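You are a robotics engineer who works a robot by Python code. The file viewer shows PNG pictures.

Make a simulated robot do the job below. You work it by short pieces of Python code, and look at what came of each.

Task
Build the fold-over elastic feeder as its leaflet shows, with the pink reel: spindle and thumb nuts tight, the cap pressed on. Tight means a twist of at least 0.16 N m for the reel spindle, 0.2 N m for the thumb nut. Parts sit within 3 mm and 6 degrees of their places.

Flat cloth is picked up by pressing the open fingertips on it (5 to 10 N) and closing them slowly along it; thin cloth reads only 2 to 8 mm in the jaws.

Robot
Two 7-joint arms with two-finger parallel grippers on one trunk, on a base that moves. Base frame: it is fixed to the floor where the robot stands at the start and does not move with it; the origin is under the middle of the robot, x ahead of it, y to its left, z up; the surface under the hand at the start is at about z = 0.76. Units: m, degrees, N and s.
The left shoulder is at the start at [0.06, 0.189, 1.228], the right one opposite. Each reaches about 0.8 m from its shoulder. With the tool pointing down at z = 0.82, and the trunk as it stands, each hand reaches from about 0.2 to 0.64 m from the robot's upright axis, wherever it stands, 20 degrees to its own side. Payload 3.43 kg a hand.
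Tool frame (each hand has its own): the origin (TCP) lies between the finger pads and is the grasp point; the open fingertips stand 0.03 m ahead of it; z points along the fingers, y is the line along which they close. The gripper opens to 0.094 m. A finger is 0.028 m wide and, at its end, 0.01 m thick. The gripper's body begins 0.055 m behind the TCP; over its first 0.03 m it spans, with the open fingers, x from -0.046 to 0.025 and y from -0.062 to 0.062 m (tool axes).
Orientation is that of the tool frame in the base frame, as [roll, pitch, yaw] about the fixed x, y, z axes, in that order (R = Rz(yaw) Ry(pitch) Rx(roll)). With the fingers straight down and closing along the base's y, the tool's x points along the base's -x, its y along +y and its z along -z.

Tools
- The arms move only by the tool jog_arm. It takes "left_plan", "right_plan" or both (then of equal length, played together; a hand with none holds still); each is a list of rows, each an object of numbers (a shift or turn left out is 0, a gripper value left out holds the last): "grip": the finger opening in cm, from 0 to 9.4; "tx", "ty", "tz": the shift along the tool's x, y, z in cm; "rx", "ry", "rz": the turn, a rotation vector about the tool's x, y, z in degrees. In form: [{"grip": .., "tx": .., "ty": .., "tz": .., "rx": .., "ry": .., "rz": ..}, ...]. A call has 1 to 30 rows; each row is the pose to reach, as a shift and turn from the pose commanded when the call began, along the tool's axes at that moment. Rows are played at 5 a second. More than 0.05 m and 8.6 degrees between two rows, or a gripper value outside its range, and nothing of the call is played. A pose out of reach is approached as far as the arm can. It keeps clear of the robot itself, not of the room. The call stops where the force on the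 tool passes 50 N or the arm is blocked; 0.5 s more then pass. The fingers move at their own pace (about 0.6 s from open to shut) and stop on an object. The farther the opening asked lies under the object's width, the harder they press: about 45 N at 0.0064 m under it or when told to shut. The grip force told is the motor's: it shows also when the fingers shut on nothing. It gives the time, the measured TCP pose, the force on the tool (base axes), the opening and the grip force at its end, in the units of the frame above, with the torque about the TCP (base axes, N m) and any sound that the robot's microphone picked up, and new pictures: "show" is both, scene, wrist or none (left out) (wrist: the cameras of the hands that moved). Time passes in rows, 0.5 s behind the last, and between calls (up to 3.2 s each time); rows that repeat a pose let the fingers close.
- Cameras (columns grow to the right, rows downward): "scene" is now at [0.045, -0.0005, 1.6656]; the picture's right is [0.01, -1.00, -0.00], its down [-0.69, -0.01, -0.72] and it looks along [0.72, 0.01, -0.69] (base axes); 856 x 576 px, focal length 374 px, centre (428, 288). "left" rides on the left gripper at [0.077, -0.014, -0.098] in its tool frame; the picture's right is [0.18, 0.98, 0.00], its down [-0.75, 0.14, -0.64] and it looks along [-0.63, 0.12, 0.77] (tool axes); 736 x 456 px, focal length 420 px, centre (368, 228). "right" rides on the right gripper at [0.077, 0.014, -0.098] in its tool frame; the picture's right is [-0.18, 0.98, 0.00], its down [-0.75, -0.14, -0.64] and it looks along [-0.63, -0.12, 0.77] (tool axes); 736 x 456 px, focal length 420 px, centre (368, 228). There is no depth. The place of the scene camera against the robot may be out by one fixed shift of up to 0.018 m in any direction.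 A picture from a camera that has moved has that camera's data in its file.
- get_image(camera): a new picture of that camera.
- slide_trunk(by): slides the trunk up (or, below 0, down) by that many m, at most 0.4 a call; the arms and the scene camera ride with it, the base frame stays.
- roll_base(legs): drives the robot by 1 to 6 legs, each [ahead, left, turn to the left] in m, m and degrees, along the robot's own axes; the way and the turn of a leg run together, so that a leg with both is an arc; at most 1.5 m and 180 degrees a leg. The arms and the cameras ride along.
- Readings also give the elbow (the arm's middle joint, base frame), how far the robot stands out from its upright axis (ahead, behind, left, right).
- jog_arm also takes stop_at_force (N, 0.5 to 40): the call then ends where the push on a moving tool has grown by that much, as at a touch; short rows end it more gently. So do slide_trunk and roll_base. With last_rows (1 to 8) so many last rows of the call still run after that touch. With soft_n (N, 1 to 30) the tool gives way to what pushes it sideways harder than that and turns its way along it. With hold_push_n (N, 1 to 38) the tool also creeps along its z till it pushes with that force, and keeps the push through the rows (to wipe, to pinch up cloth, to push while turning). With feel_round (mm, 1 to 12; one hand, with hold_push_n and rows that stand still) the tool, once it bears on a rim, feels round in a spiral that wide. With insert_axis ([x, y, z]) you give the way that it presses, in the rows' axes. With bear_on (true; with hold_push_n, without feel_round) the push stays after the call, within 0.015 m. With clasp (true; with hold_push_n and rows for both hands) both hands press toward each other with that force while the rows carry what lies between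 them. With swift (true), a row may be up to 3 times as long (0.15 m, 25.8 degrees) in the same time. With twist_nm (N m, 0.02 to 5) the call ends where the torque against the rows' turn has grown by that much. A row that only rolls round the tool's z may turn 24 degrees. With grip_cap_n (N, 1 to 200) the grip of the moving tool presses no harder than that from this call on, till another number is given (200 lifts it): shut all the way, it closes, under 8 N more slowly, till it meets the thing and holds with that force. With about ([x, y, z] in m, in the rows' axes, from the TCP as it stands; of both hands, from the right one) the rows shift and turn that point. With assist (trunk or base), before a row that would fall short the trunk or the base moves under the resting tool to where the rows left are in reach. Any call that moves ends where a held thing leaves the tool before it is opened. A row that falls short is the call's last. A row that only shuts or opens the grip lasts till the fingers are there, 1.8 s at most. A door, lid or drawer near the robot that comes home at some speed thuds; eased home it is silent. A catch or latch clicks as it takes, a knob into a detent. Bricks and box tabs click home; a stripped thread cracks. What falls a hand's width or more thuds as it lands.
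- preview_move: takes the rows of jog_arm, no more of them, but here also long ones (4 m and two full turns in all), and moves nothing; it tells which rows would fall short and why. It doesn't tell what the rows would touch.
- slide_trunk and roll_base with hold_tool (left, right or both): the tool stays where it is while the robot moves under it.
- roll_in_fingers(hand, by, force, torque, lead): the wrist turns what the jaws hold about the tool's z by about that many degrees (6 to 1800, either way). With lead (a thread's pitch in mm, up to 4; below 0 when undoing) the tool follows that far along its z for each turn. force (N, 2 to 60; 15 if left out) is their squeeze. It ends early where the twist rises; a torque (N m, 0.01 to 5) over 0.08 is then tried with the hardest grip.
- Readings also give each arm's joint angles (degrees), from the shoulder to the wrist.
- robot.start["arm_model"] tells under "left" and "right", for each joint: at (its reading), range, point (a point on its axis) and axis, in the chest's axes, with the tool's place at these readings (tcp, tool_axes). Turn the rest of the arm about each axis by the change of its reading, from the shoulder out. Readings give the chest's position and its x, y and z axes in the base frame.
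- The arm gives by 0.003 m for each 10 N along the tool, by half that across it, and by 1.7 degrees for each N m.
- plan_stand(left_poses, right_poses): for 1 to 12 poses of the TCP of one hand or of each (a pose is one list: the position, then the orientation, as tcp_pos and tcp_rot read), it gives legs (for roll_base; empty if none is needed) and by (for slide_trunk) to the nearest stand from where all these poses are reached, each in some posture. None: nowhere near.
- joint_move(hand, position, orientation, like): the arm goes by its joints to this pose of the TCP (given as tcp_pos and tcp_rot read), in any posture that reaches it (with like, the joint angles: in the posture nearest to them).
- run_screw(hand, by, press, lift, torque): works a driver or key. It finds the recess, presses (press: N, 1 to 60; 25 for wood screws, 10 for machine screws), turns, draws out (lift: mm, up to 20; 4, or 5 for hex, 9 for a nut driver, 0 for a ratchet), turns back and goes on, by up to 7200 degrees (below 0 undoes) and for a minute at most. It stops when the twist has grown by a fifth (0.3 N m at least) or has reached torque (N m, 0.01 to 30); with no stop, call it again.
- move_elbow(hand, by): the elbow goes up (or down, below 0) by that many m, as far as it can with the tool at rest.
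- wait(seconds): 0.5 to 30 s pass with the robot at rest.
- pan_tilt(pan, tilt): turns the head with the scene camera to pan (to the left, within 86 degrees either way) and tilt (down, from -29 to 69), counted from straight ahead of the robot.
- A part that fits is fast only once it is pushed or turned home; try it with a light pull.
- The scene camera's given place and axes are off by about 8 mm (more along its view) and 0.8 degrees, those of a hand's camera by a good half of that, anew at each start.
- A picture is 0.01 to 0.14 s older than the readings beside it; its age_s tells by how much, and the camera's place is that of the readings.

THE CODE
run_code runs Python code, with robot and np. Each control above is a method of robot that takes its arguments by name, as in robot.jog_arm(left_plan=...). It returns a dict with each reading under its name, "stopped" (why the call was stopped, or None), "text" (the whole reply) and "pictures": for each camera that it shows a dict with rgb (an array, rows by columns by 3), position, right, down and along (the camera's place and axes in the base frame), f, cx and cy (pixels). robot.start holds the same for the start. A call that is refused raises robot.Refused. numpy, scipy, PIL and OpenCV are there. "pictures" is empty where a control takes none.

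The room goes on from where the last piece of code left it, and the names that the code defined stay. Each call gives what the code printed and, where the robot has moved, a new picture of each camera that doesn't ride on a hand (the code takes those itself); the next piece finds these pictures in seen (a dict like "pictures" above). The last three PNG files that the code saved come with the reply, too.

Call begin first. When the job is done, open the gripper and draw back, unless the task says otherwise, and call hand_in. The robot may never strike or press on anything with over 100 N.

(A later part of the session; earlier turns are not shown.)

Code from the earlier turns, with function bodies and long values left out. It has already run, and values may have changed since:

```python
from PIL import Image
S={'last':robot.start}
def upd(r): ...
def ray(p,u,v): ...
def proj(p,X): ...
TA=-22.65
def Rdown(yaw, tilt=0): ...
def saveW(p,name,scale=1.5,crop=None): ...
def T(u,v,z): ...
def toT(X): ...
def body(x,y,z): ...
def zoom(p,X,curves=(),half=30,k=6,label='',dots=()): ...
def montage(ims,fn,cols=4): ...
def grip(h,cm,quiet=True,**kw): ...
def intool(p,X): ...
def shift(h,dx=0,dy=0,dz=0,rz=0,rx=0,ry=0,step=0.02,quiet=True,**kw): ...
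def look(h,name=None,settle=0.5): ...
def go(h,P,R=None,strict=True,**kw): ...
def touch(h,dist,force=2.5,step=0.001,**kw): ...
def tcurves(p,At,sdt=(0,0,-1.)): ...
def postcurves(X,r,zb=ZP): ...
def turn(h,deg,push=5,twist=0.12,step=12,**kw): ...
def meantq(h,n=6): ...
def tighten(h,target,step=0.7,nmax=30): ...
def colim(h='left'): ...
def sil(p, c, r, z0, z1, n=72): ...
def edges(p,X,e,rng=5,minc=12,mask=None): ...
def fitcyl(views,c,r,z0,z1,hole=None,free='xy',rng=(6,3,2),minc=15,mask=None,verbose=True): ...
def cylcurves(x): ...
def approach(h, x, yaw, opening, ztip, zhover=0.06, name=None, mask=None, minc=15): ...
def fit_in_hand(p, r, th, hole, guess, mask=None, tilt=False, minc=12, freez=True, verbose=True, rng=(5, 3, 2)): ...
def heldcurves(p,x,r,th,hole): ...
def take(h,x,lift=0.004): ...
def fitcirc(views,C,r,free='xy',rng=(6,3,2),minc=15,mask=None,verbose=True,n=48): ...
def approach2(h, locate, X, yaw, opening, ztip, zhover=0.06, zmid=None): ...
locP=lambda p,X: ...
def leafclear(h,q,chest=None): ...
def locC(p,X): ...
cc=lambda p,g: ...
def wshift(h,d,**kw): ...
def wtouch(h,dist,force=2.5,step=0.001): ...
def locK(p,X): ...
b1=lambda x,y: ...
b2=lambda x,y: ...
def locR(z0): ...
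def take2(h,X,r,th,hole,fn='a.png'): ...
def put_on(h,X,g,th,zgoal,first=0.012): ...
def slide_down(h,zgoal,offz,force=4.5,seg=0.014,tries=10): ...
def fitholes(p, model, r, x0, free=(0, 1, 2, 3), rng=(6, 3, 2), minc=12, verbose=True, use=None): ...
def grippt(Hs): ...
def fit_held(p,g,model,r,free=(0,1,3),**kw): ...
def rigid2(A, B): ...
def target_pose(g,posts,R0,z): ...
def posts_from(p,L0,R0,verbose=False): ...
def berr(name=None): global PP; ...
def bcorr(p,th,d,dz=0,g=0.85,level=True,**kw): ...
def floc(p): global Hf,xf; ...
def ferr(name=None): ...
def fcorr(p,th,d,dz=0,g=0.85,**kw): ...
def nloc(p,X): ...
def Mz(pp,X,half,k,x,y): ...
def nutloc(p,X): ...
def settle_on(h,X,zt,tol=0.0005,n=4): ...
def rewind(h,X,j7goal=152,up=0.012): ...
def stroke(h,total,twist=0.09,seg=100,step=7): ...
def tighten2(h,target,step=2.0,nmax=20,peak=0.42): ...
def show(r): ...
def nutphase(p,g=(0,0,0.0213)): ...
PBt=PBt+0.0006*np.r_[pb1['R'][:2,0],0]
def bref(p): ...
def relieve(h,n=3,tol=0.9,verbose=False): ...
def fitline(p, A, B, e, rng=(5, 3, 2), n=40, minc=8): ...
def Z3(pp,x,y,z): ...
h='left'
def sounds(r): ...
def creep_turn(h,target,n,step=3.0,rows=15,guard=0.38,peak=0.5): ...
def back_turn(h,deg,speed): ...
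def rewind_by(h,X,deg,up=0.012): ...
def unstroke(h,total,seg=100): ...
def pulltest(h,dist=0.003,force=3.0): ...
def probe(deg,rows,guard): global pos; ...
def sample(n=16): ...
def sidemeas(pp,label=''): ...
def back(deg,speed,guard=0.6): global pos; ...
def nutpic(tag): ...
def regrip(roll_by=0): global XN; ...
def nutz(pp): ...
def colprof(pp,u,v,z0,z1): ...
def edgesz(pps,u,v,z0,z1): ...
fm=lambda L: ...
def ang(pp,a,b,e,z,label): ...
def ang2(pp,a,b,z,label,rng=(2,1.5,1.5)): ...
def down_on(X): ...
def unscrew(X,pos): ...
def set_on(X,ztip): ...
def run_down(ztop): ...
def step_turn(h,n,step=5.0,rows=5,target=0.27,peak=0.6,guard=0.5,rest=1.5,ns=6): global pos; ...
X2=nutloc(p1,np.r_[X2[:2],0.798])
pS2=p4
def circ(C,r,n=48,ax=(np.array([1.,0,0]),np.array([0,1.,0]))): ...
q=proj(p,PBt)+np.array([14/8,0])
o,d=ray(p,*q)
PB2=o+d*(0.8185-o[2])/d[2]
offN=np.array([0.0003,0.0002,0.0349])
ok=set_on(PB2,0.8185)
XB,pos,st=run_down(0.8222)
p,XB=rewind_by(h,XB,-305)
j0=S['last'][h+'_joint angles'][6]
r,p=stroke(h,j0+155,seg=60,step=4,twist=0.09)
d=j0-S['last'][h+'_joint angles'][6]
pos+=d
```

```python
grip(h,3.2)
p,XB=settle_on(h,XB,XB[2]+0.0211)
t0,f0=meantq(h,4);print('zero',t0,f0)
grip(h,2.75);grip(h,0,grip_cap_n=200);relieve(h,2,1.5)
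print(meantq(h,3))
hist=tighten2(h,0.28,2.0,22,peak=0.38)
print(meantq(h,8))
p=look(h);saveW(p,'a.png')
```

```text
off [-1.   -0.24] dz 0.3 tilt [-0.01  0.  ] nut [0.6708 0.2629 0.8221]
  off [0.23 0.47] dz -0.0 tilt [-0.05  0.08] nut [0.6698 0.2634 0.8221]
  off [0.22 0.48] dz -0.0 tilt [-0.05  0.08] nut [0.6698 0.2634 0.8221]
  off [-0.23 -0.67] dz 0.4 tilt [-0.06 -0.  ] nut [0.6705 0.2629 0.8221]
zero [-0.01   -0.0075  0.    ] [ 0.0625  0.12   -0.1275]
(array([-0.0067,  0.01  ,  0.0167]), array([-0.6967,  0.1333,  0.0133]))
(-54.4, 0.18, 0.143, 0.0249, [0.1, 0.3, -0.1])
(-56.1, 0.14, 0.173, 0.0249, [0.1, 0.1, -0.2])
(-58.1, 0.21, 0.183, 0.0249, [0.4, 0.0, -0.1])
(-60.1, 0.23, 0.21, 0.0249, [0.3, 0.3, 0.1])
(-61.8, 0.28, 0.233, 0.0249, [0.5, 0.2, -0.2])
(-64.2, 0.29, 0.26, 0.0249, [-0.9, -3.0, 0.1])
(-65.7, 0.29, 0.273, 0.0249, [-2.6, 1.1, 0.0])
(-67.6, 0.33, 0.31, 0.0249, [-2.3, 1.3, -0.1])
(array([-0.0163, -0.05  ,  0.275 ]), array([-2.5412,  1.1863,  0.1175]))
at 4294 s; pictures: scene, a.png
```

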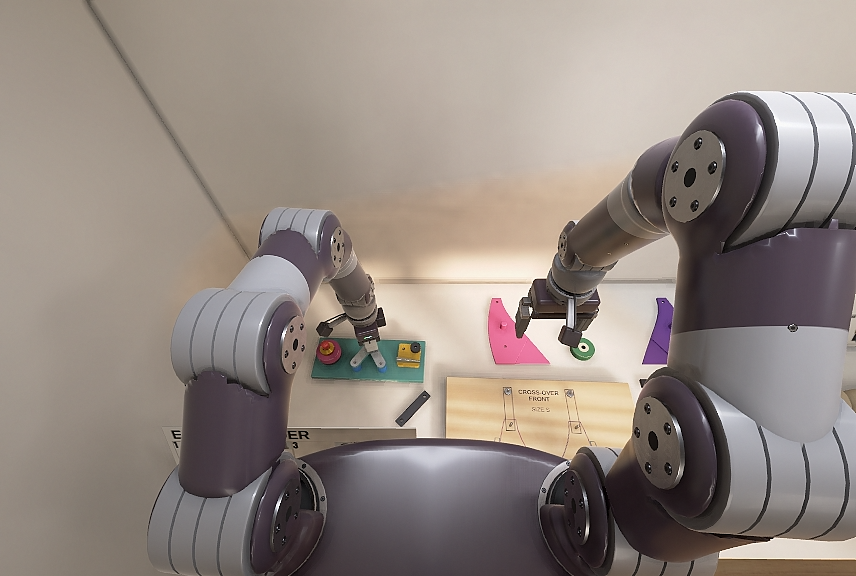

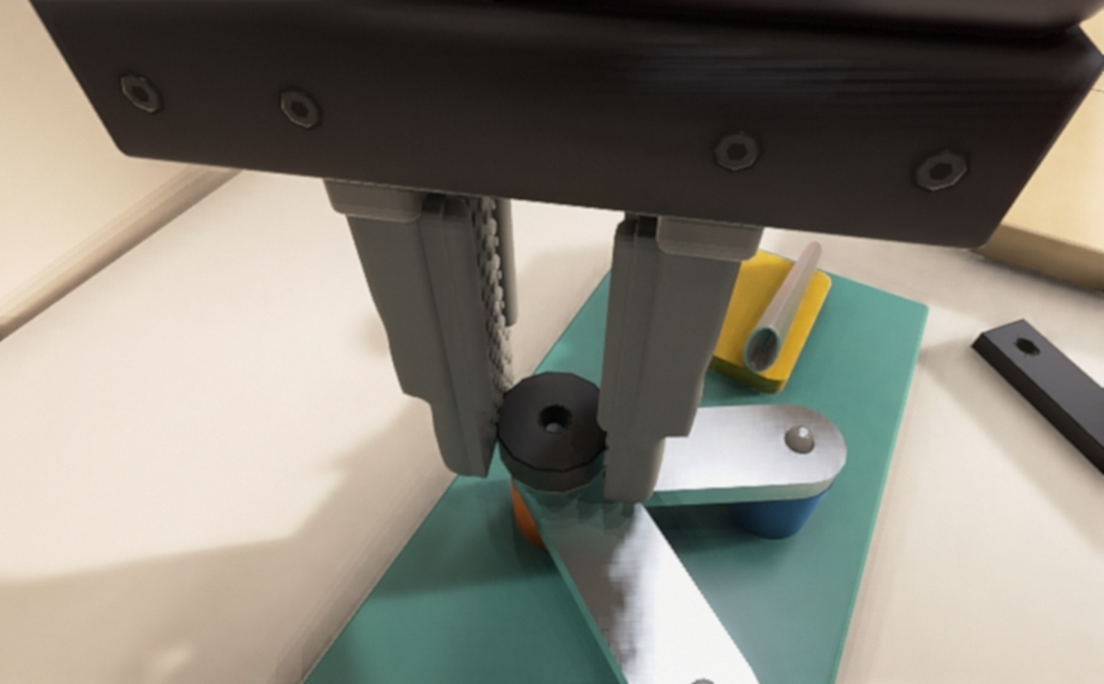

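```python
hist=tighten2(h,0.28,1.2,1,peak=0.38)
v=sample(12)
pa=look(h);print('phase gripped',nutphase(pa,intool(pa,nutloc(pa,XB))))
grip(h,3.3)
pb=look(h,None,1.0);XB=nutloc(pb,XB);print('phase open',nutphase(pb,intool(pb,XB)),S['last'][h+'_tcp_rot'])
upd(robot.wait(seconds=6));pb=look(h);print('phase open',nutphase(pb,intool(pb,XB)))
shift(h,dz=-0.015,step=0.004)
shift(h,dz=-0.03,step=0.01)
p=look(h);saveW(p,'a.png');print(toT(XB),sounds(S['last']))
```

```text
(-68.9, 0.32, 0.27, 0.0249, [-2.8, 1.6, 0.2])
mean [ -0.003  -0.014   0.279  -2.592   1.367   0.275  24.9    45.117 -68.9  ]
std  [0.024 0.019 0.022 0.377 0.427 0.467 0.    0.23  0.   ]
phase gripped 7.25
phase open 9.25 [np.float64(179.6192156553993), np.float64(-0.10007161579280972), np.float64(82.56236351892292)]
phase open 9.25
[0.6706 0.2632 0.8221] []
at 4314 s; pictures: scene, a.png
```

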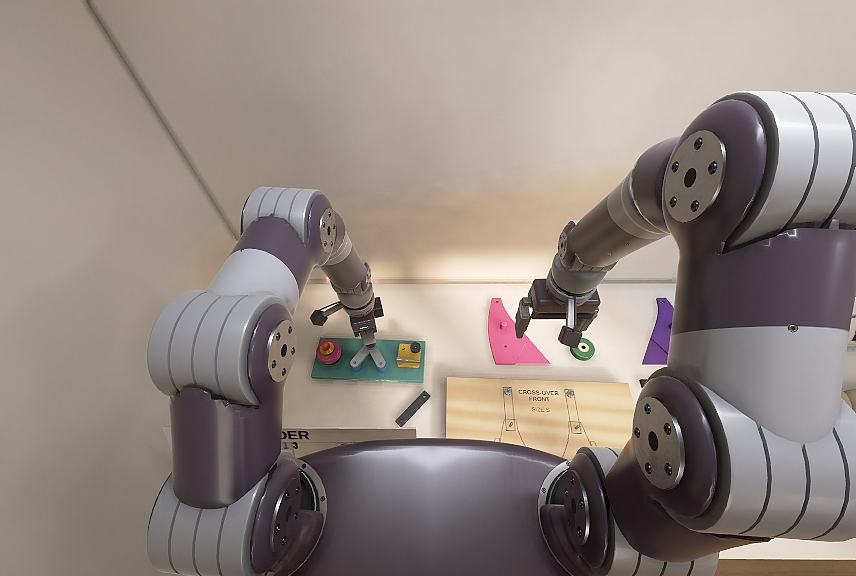

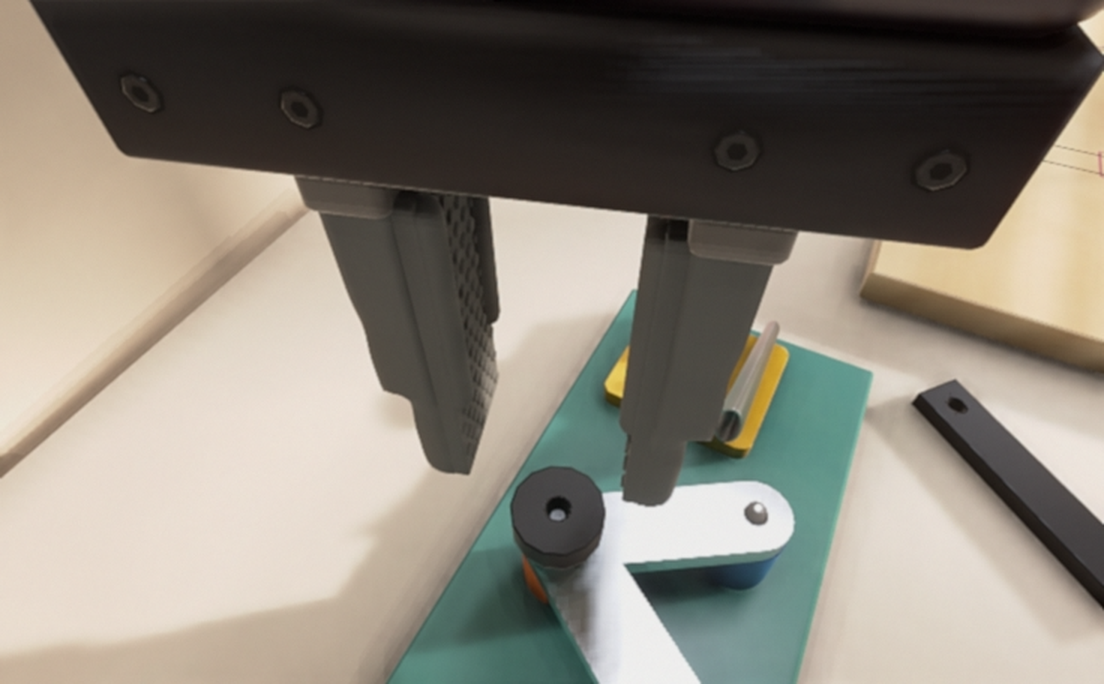

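```python
go(h,[pS2['P'][0],pS2['P'][1],0.89],pS2['R'],step=0.015,quiet=True)
go(h,pS2['P'],pS2['R'],step=0.01,quiet=True)
p=look(h,None,1.0)
Xa=nutloc(pS2,X2);Xb=nutloc(p,X2)
print(toT(Xa),toT(Xb))
yaw=lambda R:np.degrees(np.arctan2(R[1,0],R[0,0]))
print('before',nutphase(pS2,intool(pS2,Xa)),yaw(pS2['R']),'now',nutphase(p,intool(p,Xb)),yaw(p['R']))
montage([zoom(pS2,Xa,half=70,k=4),zoom(p,Xb,half=70,k=4)],'a.png')
saveW(p,'b.png')
```

```text
[0.6677 0.1524 0.798 ] [0.6671 0.1528 0.798 ]
before -9.464285714285715 119.57172069109777 now -9.964285714285715 119.78419277675559
at 4319 s; pictures: scene, a.png, b.png
```

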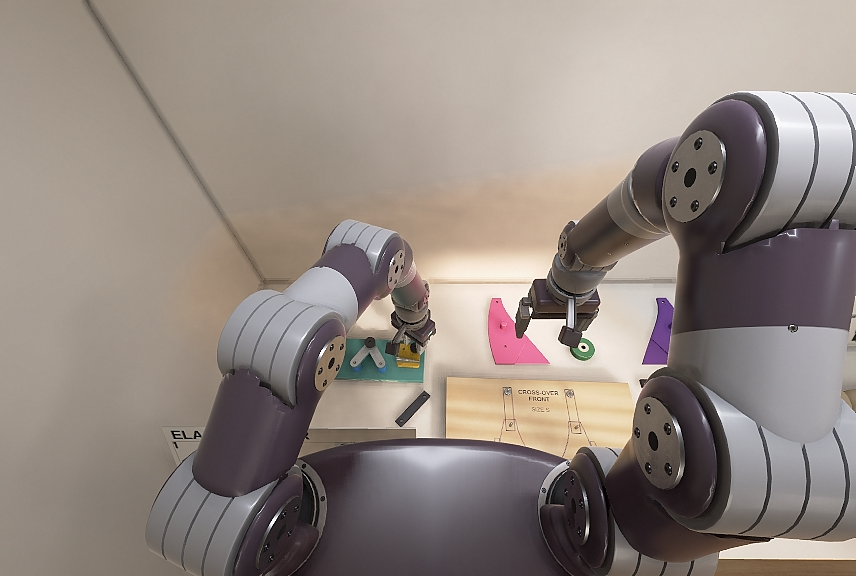

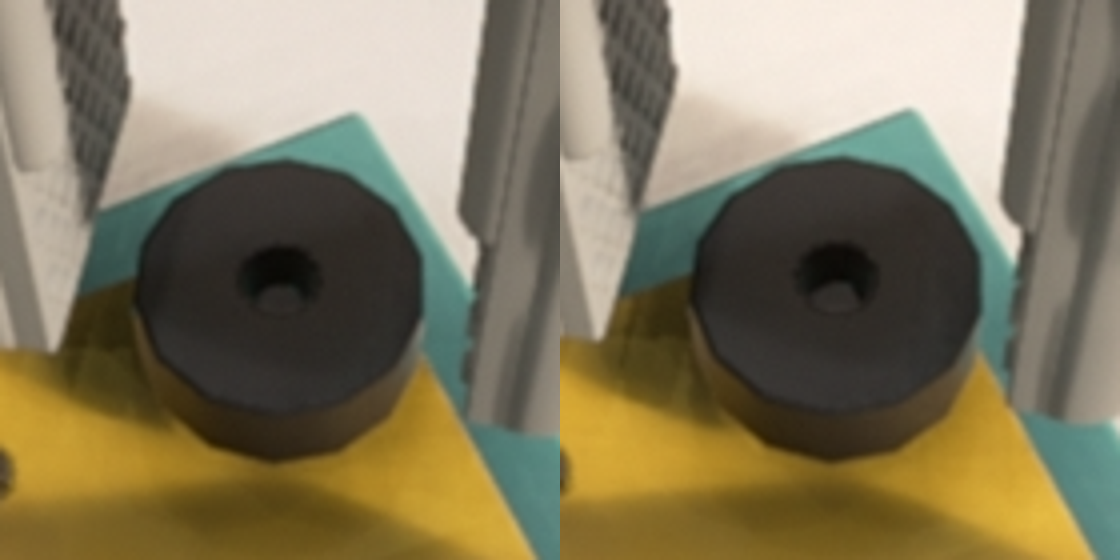

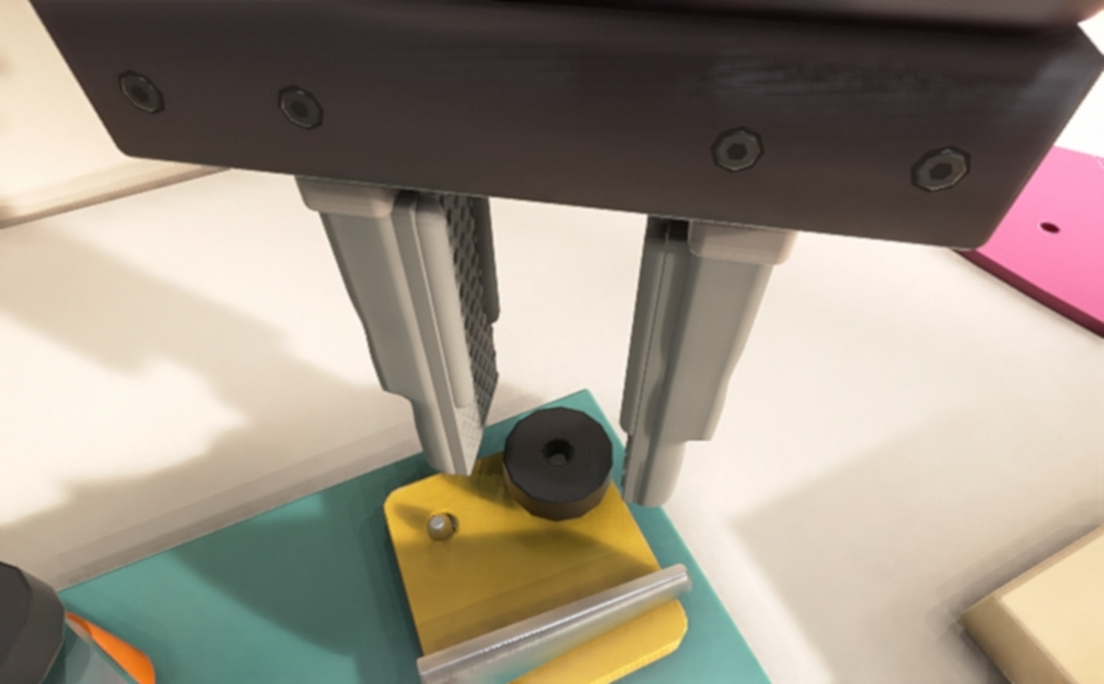

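```python
go(h,[p['P'][0],p['P'][1],0.92],pS2['R'],step=0.015,quiet=True)
go(h,T(0.71,0.26,0.94),Rdown(TA-10),grip=9.0,step=0.02,quiet=True)
p=look(h,None,1.0);saveW(p,'a.png')
go(h,T(0.66,0.36,0.98),Rdown(TA),step=0.02,quiet=True)
print(S['last'][h+'_joint angles'],S['last'][h+'_gripper_width'])
```

```text
[8.9, 31.2, 35.6, 88.1, 0.3, 25.1, -9.4] 0.0899
at 4325 s; pictures: scene, a.png
```

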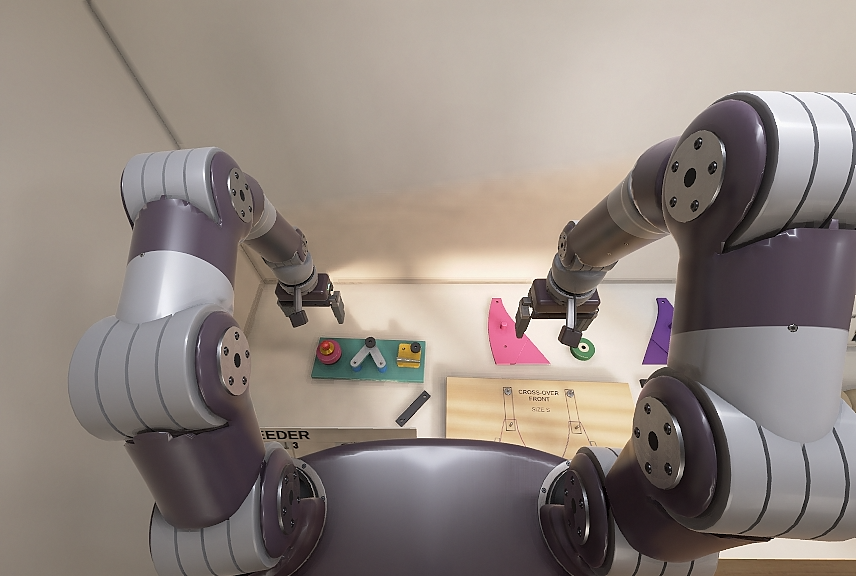

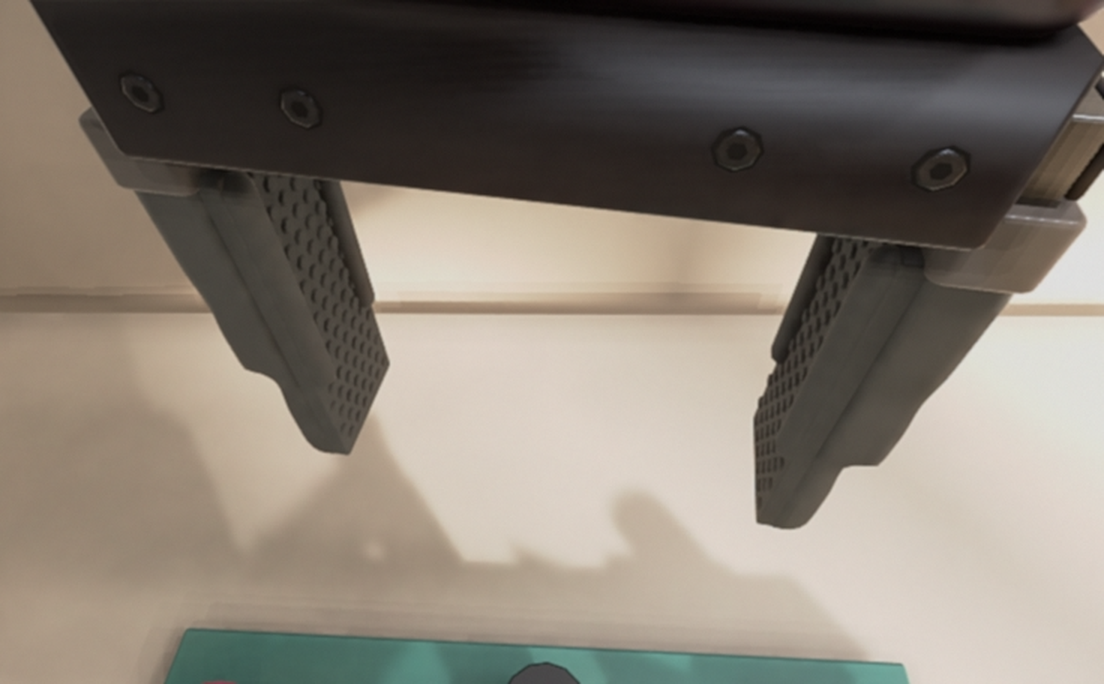

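```python
go(h,T(0.625,0.26,0.93),Rdown(TA-10),step=0.02,quiet=True)
p=look(h,None,1.0);saveW(p,'final_wrist.png')
print(leafclear(h,np.array(S['last'][h+'_joint angles'])))
import os,glob
print(os.getcwd(),sorted(glob.glob('*.png')))
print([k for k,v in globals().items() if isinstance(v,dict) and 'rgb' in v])
```

```text
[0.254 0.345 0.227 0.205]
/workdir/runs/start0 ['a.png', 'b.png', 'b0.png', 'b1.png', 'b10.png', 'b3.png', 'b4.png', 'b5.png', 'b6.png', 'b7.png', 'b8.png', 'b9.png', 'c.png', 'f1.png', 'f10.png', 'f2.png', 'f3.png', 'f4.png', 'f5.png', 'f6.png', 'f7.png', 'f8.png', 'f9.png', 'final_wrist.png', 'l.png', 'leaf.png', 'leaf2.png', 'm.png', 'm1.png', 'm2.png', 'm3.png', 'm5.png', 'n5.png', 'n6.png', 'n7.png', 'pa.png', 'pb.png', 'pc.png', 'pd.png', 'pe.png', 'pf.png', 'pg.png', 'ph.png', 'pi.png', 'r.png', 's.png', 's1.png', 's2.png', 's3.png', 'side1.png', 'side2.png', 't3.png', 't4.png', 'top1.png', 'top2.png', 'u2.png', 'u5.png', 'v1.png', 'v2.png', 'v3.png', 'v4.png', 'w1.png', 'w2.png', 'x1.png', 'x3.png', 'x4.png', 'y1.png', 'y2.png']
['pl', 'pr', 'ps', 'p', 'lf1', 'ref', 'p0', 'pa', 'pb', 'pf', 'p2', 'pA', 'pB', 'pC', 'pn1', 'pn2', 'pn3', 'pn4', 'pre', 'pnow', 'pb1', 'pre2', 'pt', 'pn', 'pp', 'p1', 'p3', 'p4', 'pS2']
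at 4328 s; pictures: scene, final_wrist.png
```

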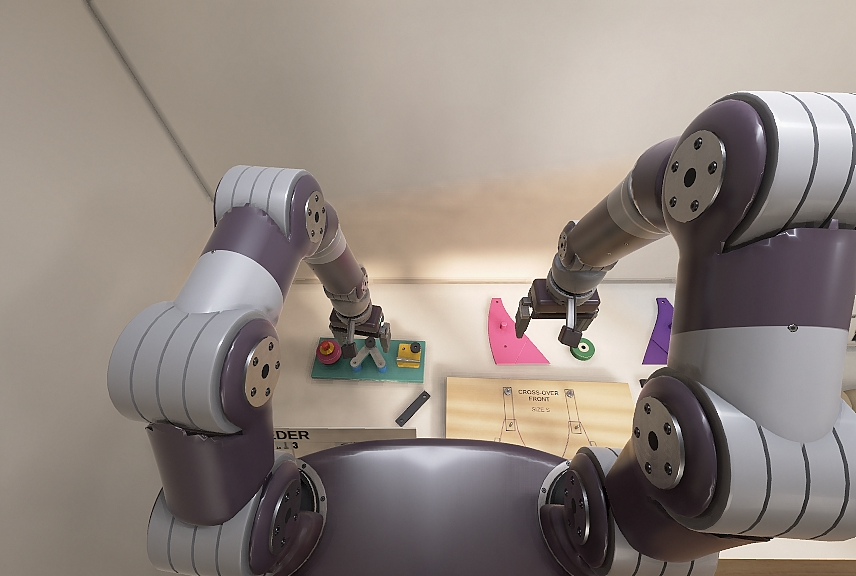

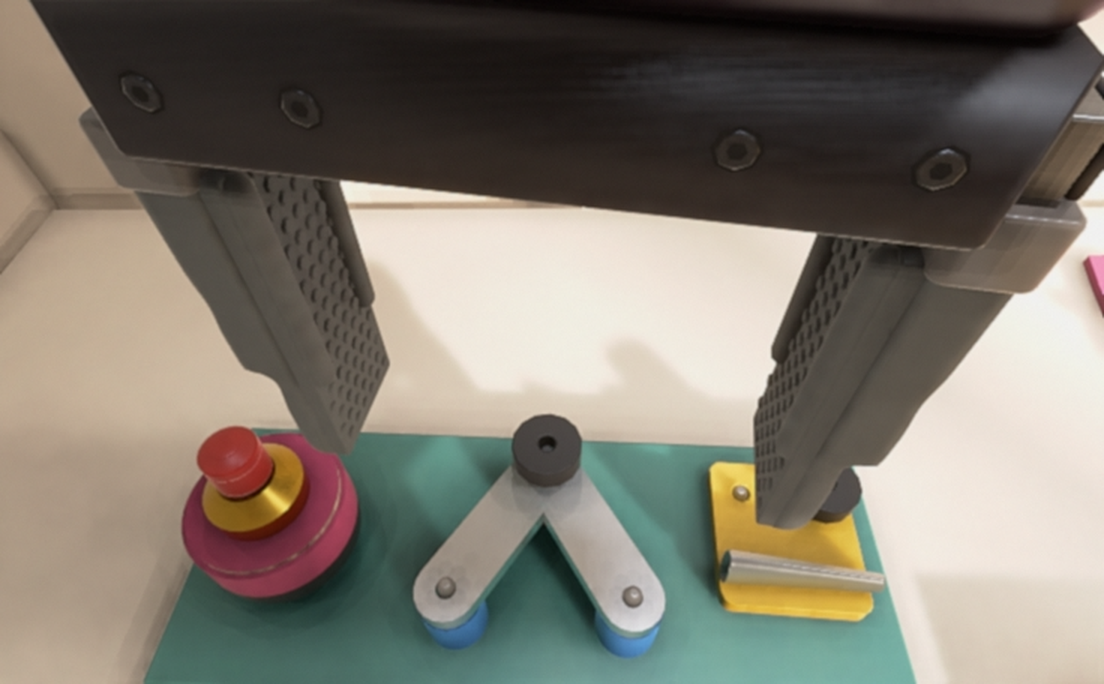

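View /workdir/runs/start0/leaf2.png

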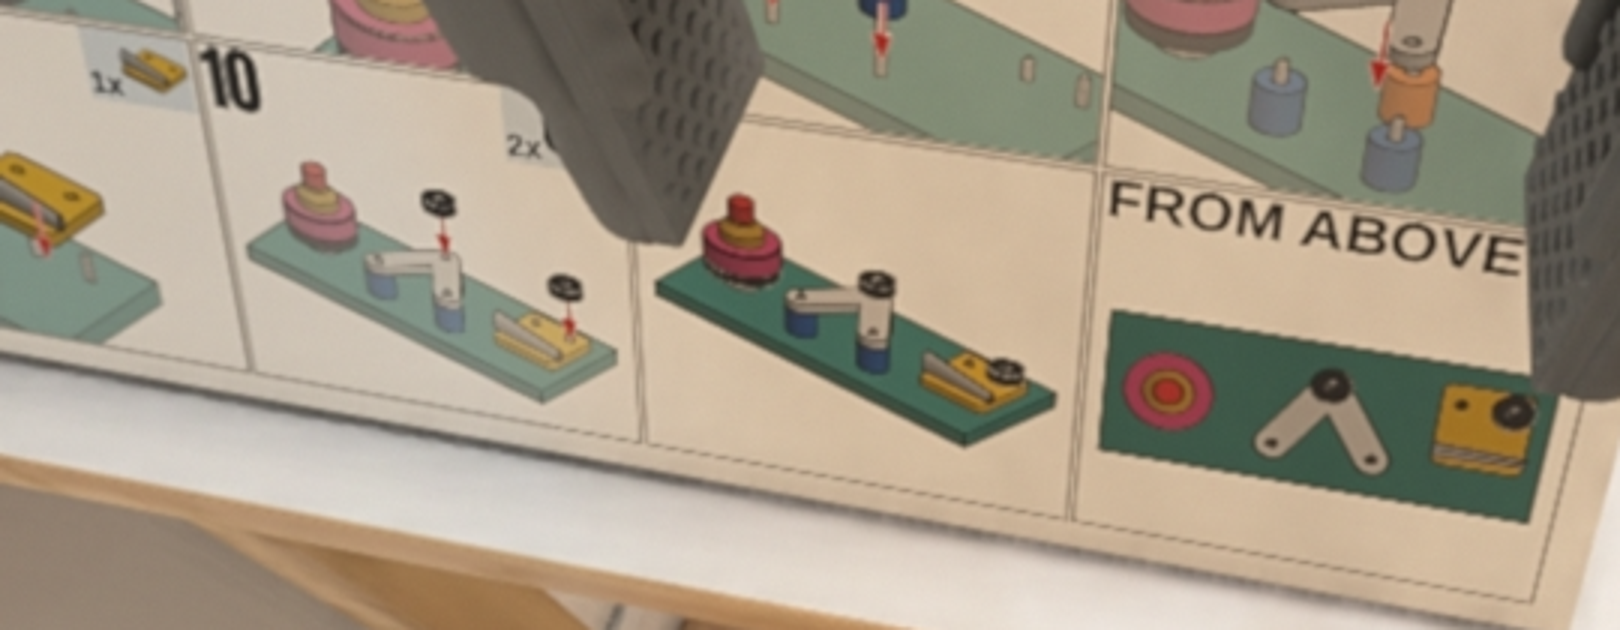

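View /workdir/runs/start0/leaf.png

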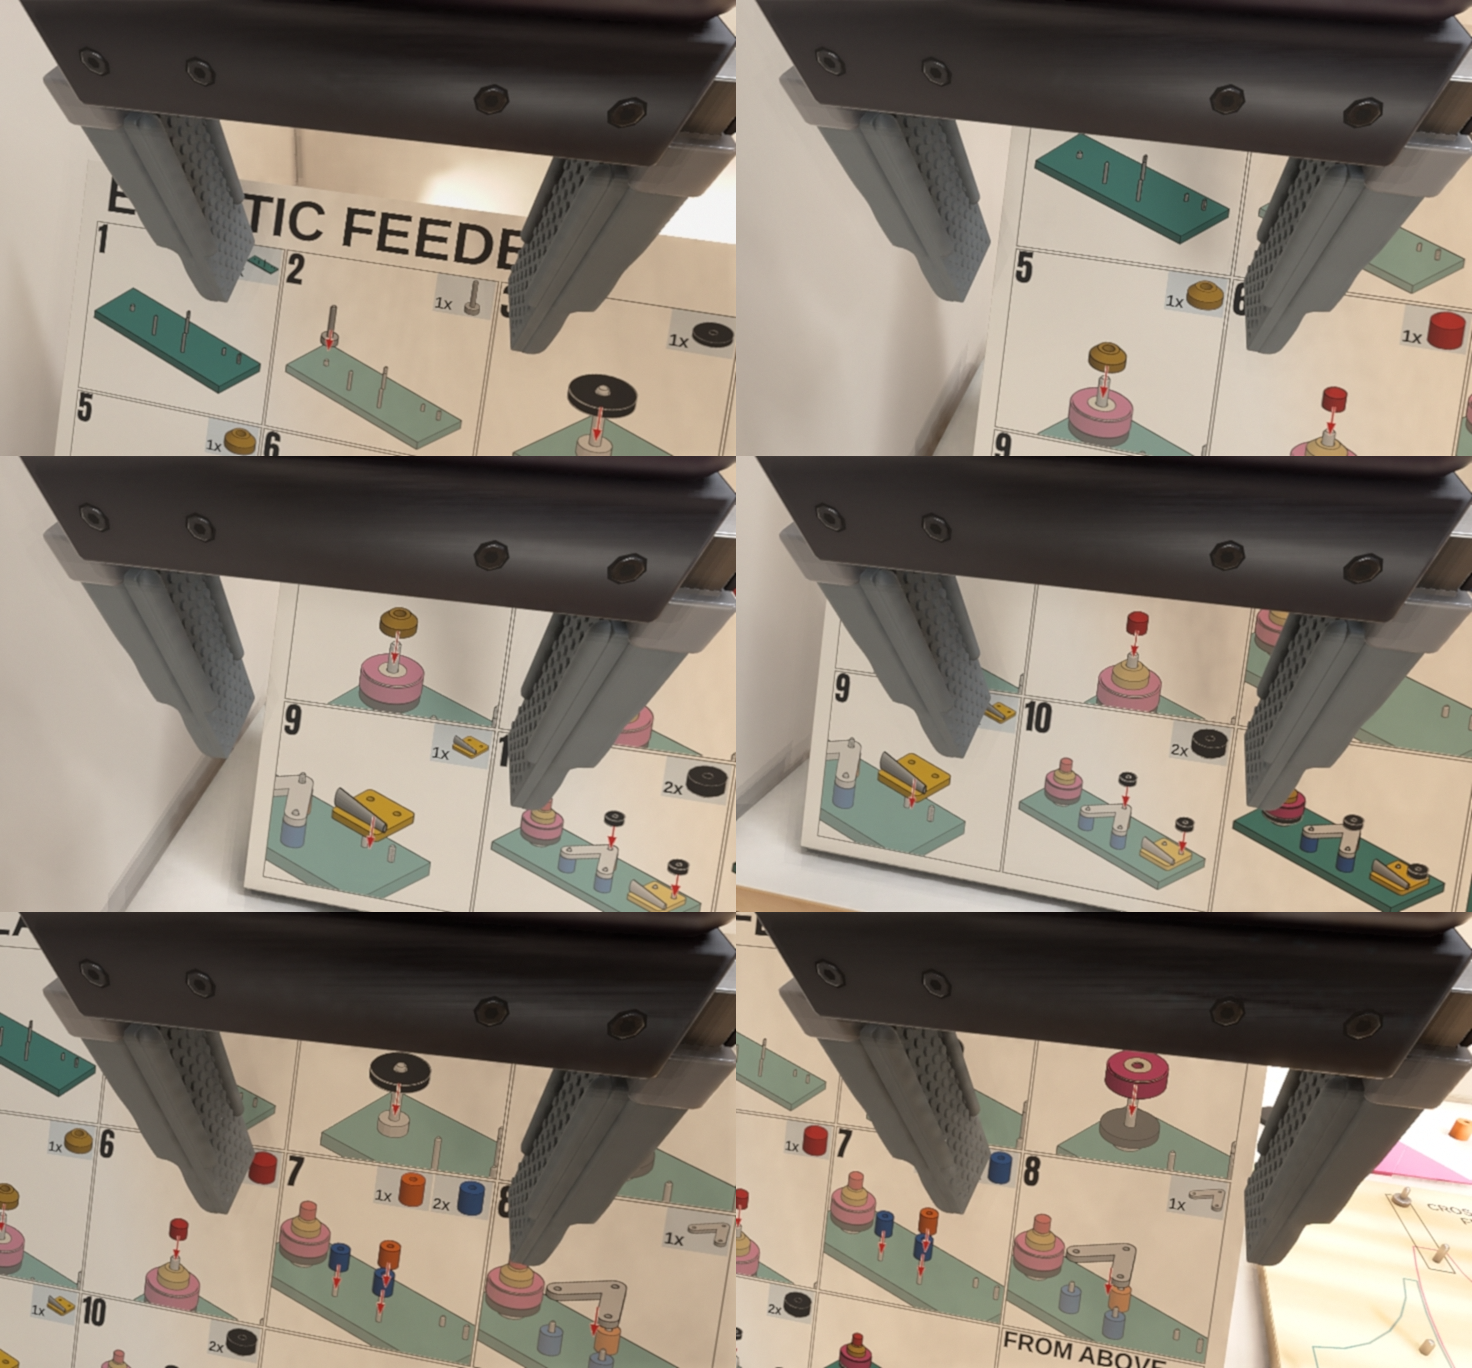

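```python
go(h,T(0.645,0.32,1.0),Rdown(TA),step=0.02,quiet=True)
go(h,body(0.38,0.21,1.08),Rdown(TA),step=0.02,quiet=True)
print(leafclear(h,np.array(S['last'][h+'_joint angles'])))
r=upd(robot.wait(seconds=3));print(r['text'])
s=robot.get_image(camera='scene')['pictures']['scene']
Image.fromarray(s['rgb']).crop((290,280,690,450)).resize((1600,680),Image.LANCZOS).save('final_scene.png')
```

```text
[0.256 0.39  0.302 0.214]
t: 4334.3
left_tcp_pos: [0.6688, 0.0677, 1.0793]
left_tcp_rot: [-179.9, -0.1, 157.5]
left_wrist_force: [0.7, 0.1, 1.0]
left_mean force: [0.08, 0.0, 0.09]
left_torque: [0.02, 0.02, 0.02]
left_gripper_width: 0.0899
left_grasp_force: 0.1
left_joint angles: [4.0, 6.9, 34.7, 108.5, 0.2, 30.0, -4.0]
left_elbow: [0.51, 0.1224, 1.5039]
right_tcp_pos: [0.4927, -0.311, 1.0801]
right_tcp_rot: [-179.6, 0.1, 157.3]
right_wrist_force: [-0.2, 0.1, -0.2]
right_mean force: [0.0, 0.08, -0.22]
right_torque: [-0.01, 0.03, 0.02]
right_gripper_width: 0.0899
right_grasp_force: 0.1
right_joint angles: [3.3, 8.1, 28.8, 116.8, -1.0, 26.1, -2.5]
right_elbow: [0.3555, -0.2448, 1.5117]
trunk travel left (down, up): [-0.821, 0.169]
robot x, y, heading: [0.2389, 0.0184, -22.5]
stands out: [0.422, 0.25, 0.27, 0.267]
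chest position: [0.2442, 0.0177, 1.2489]
chest axes: [[0.9227, -0.3855, -0.0011], [0.3855, 0.9227, 0.0], [0.0011, -0.0004, 1.0]]
head pan, tilt: [0.0, 54.9]
at 4334 s; pictures: scene, final_scene.png
```

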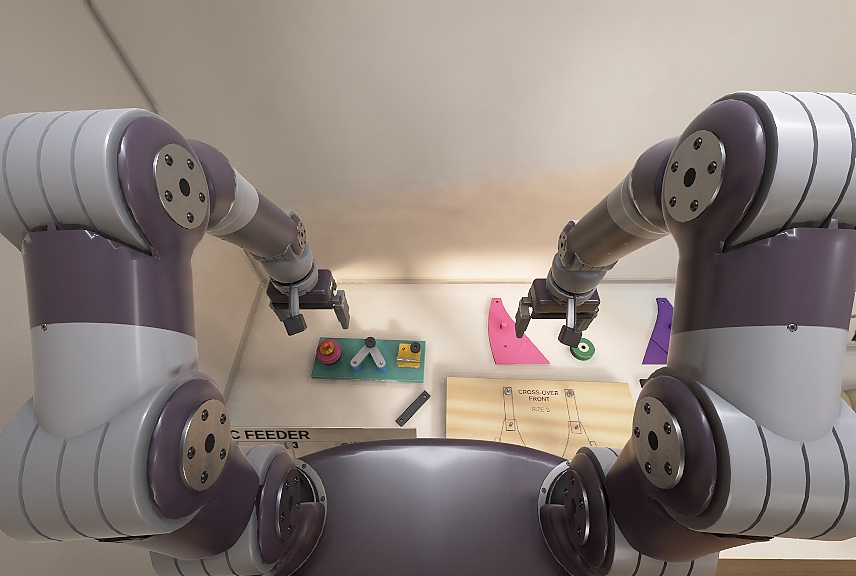

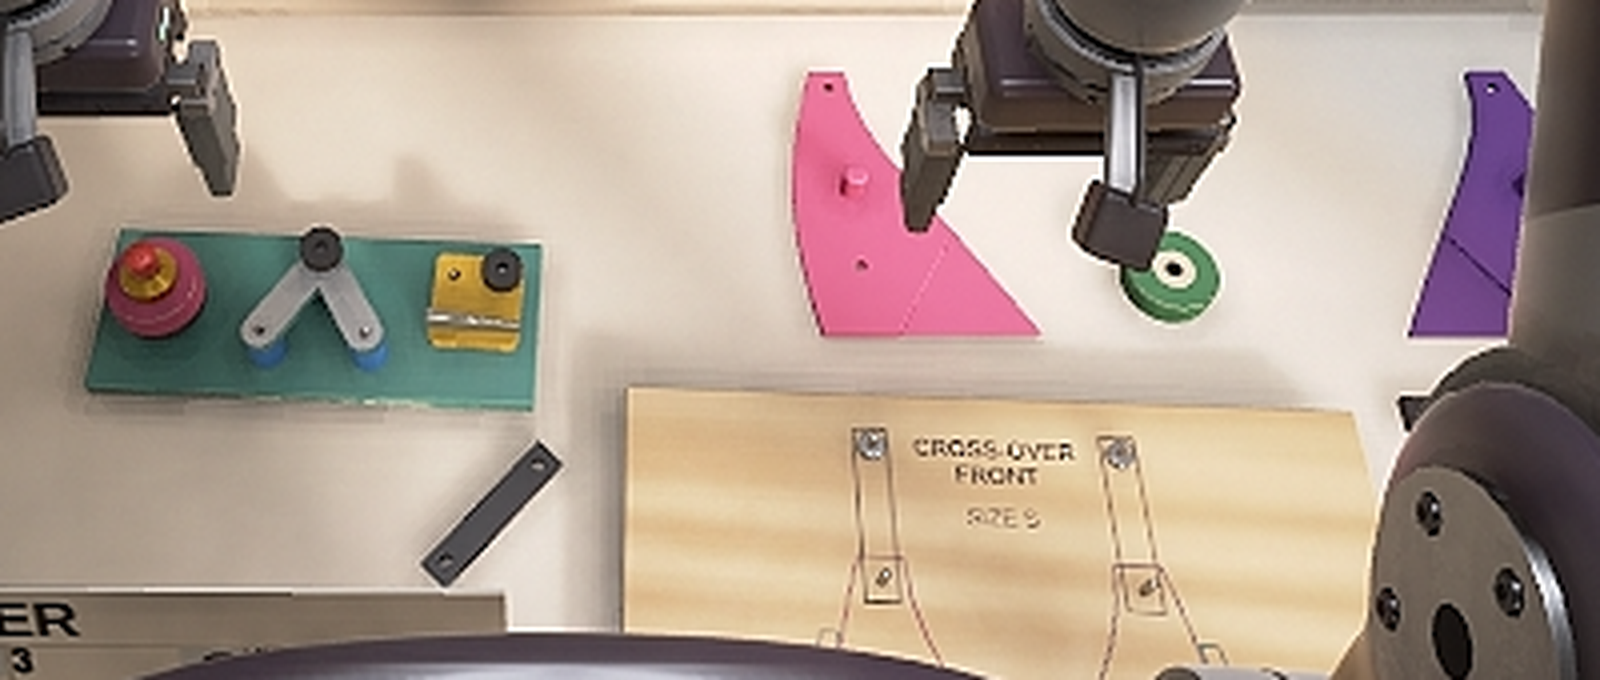

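Request:
hand_in()

```text
Handed in.
```

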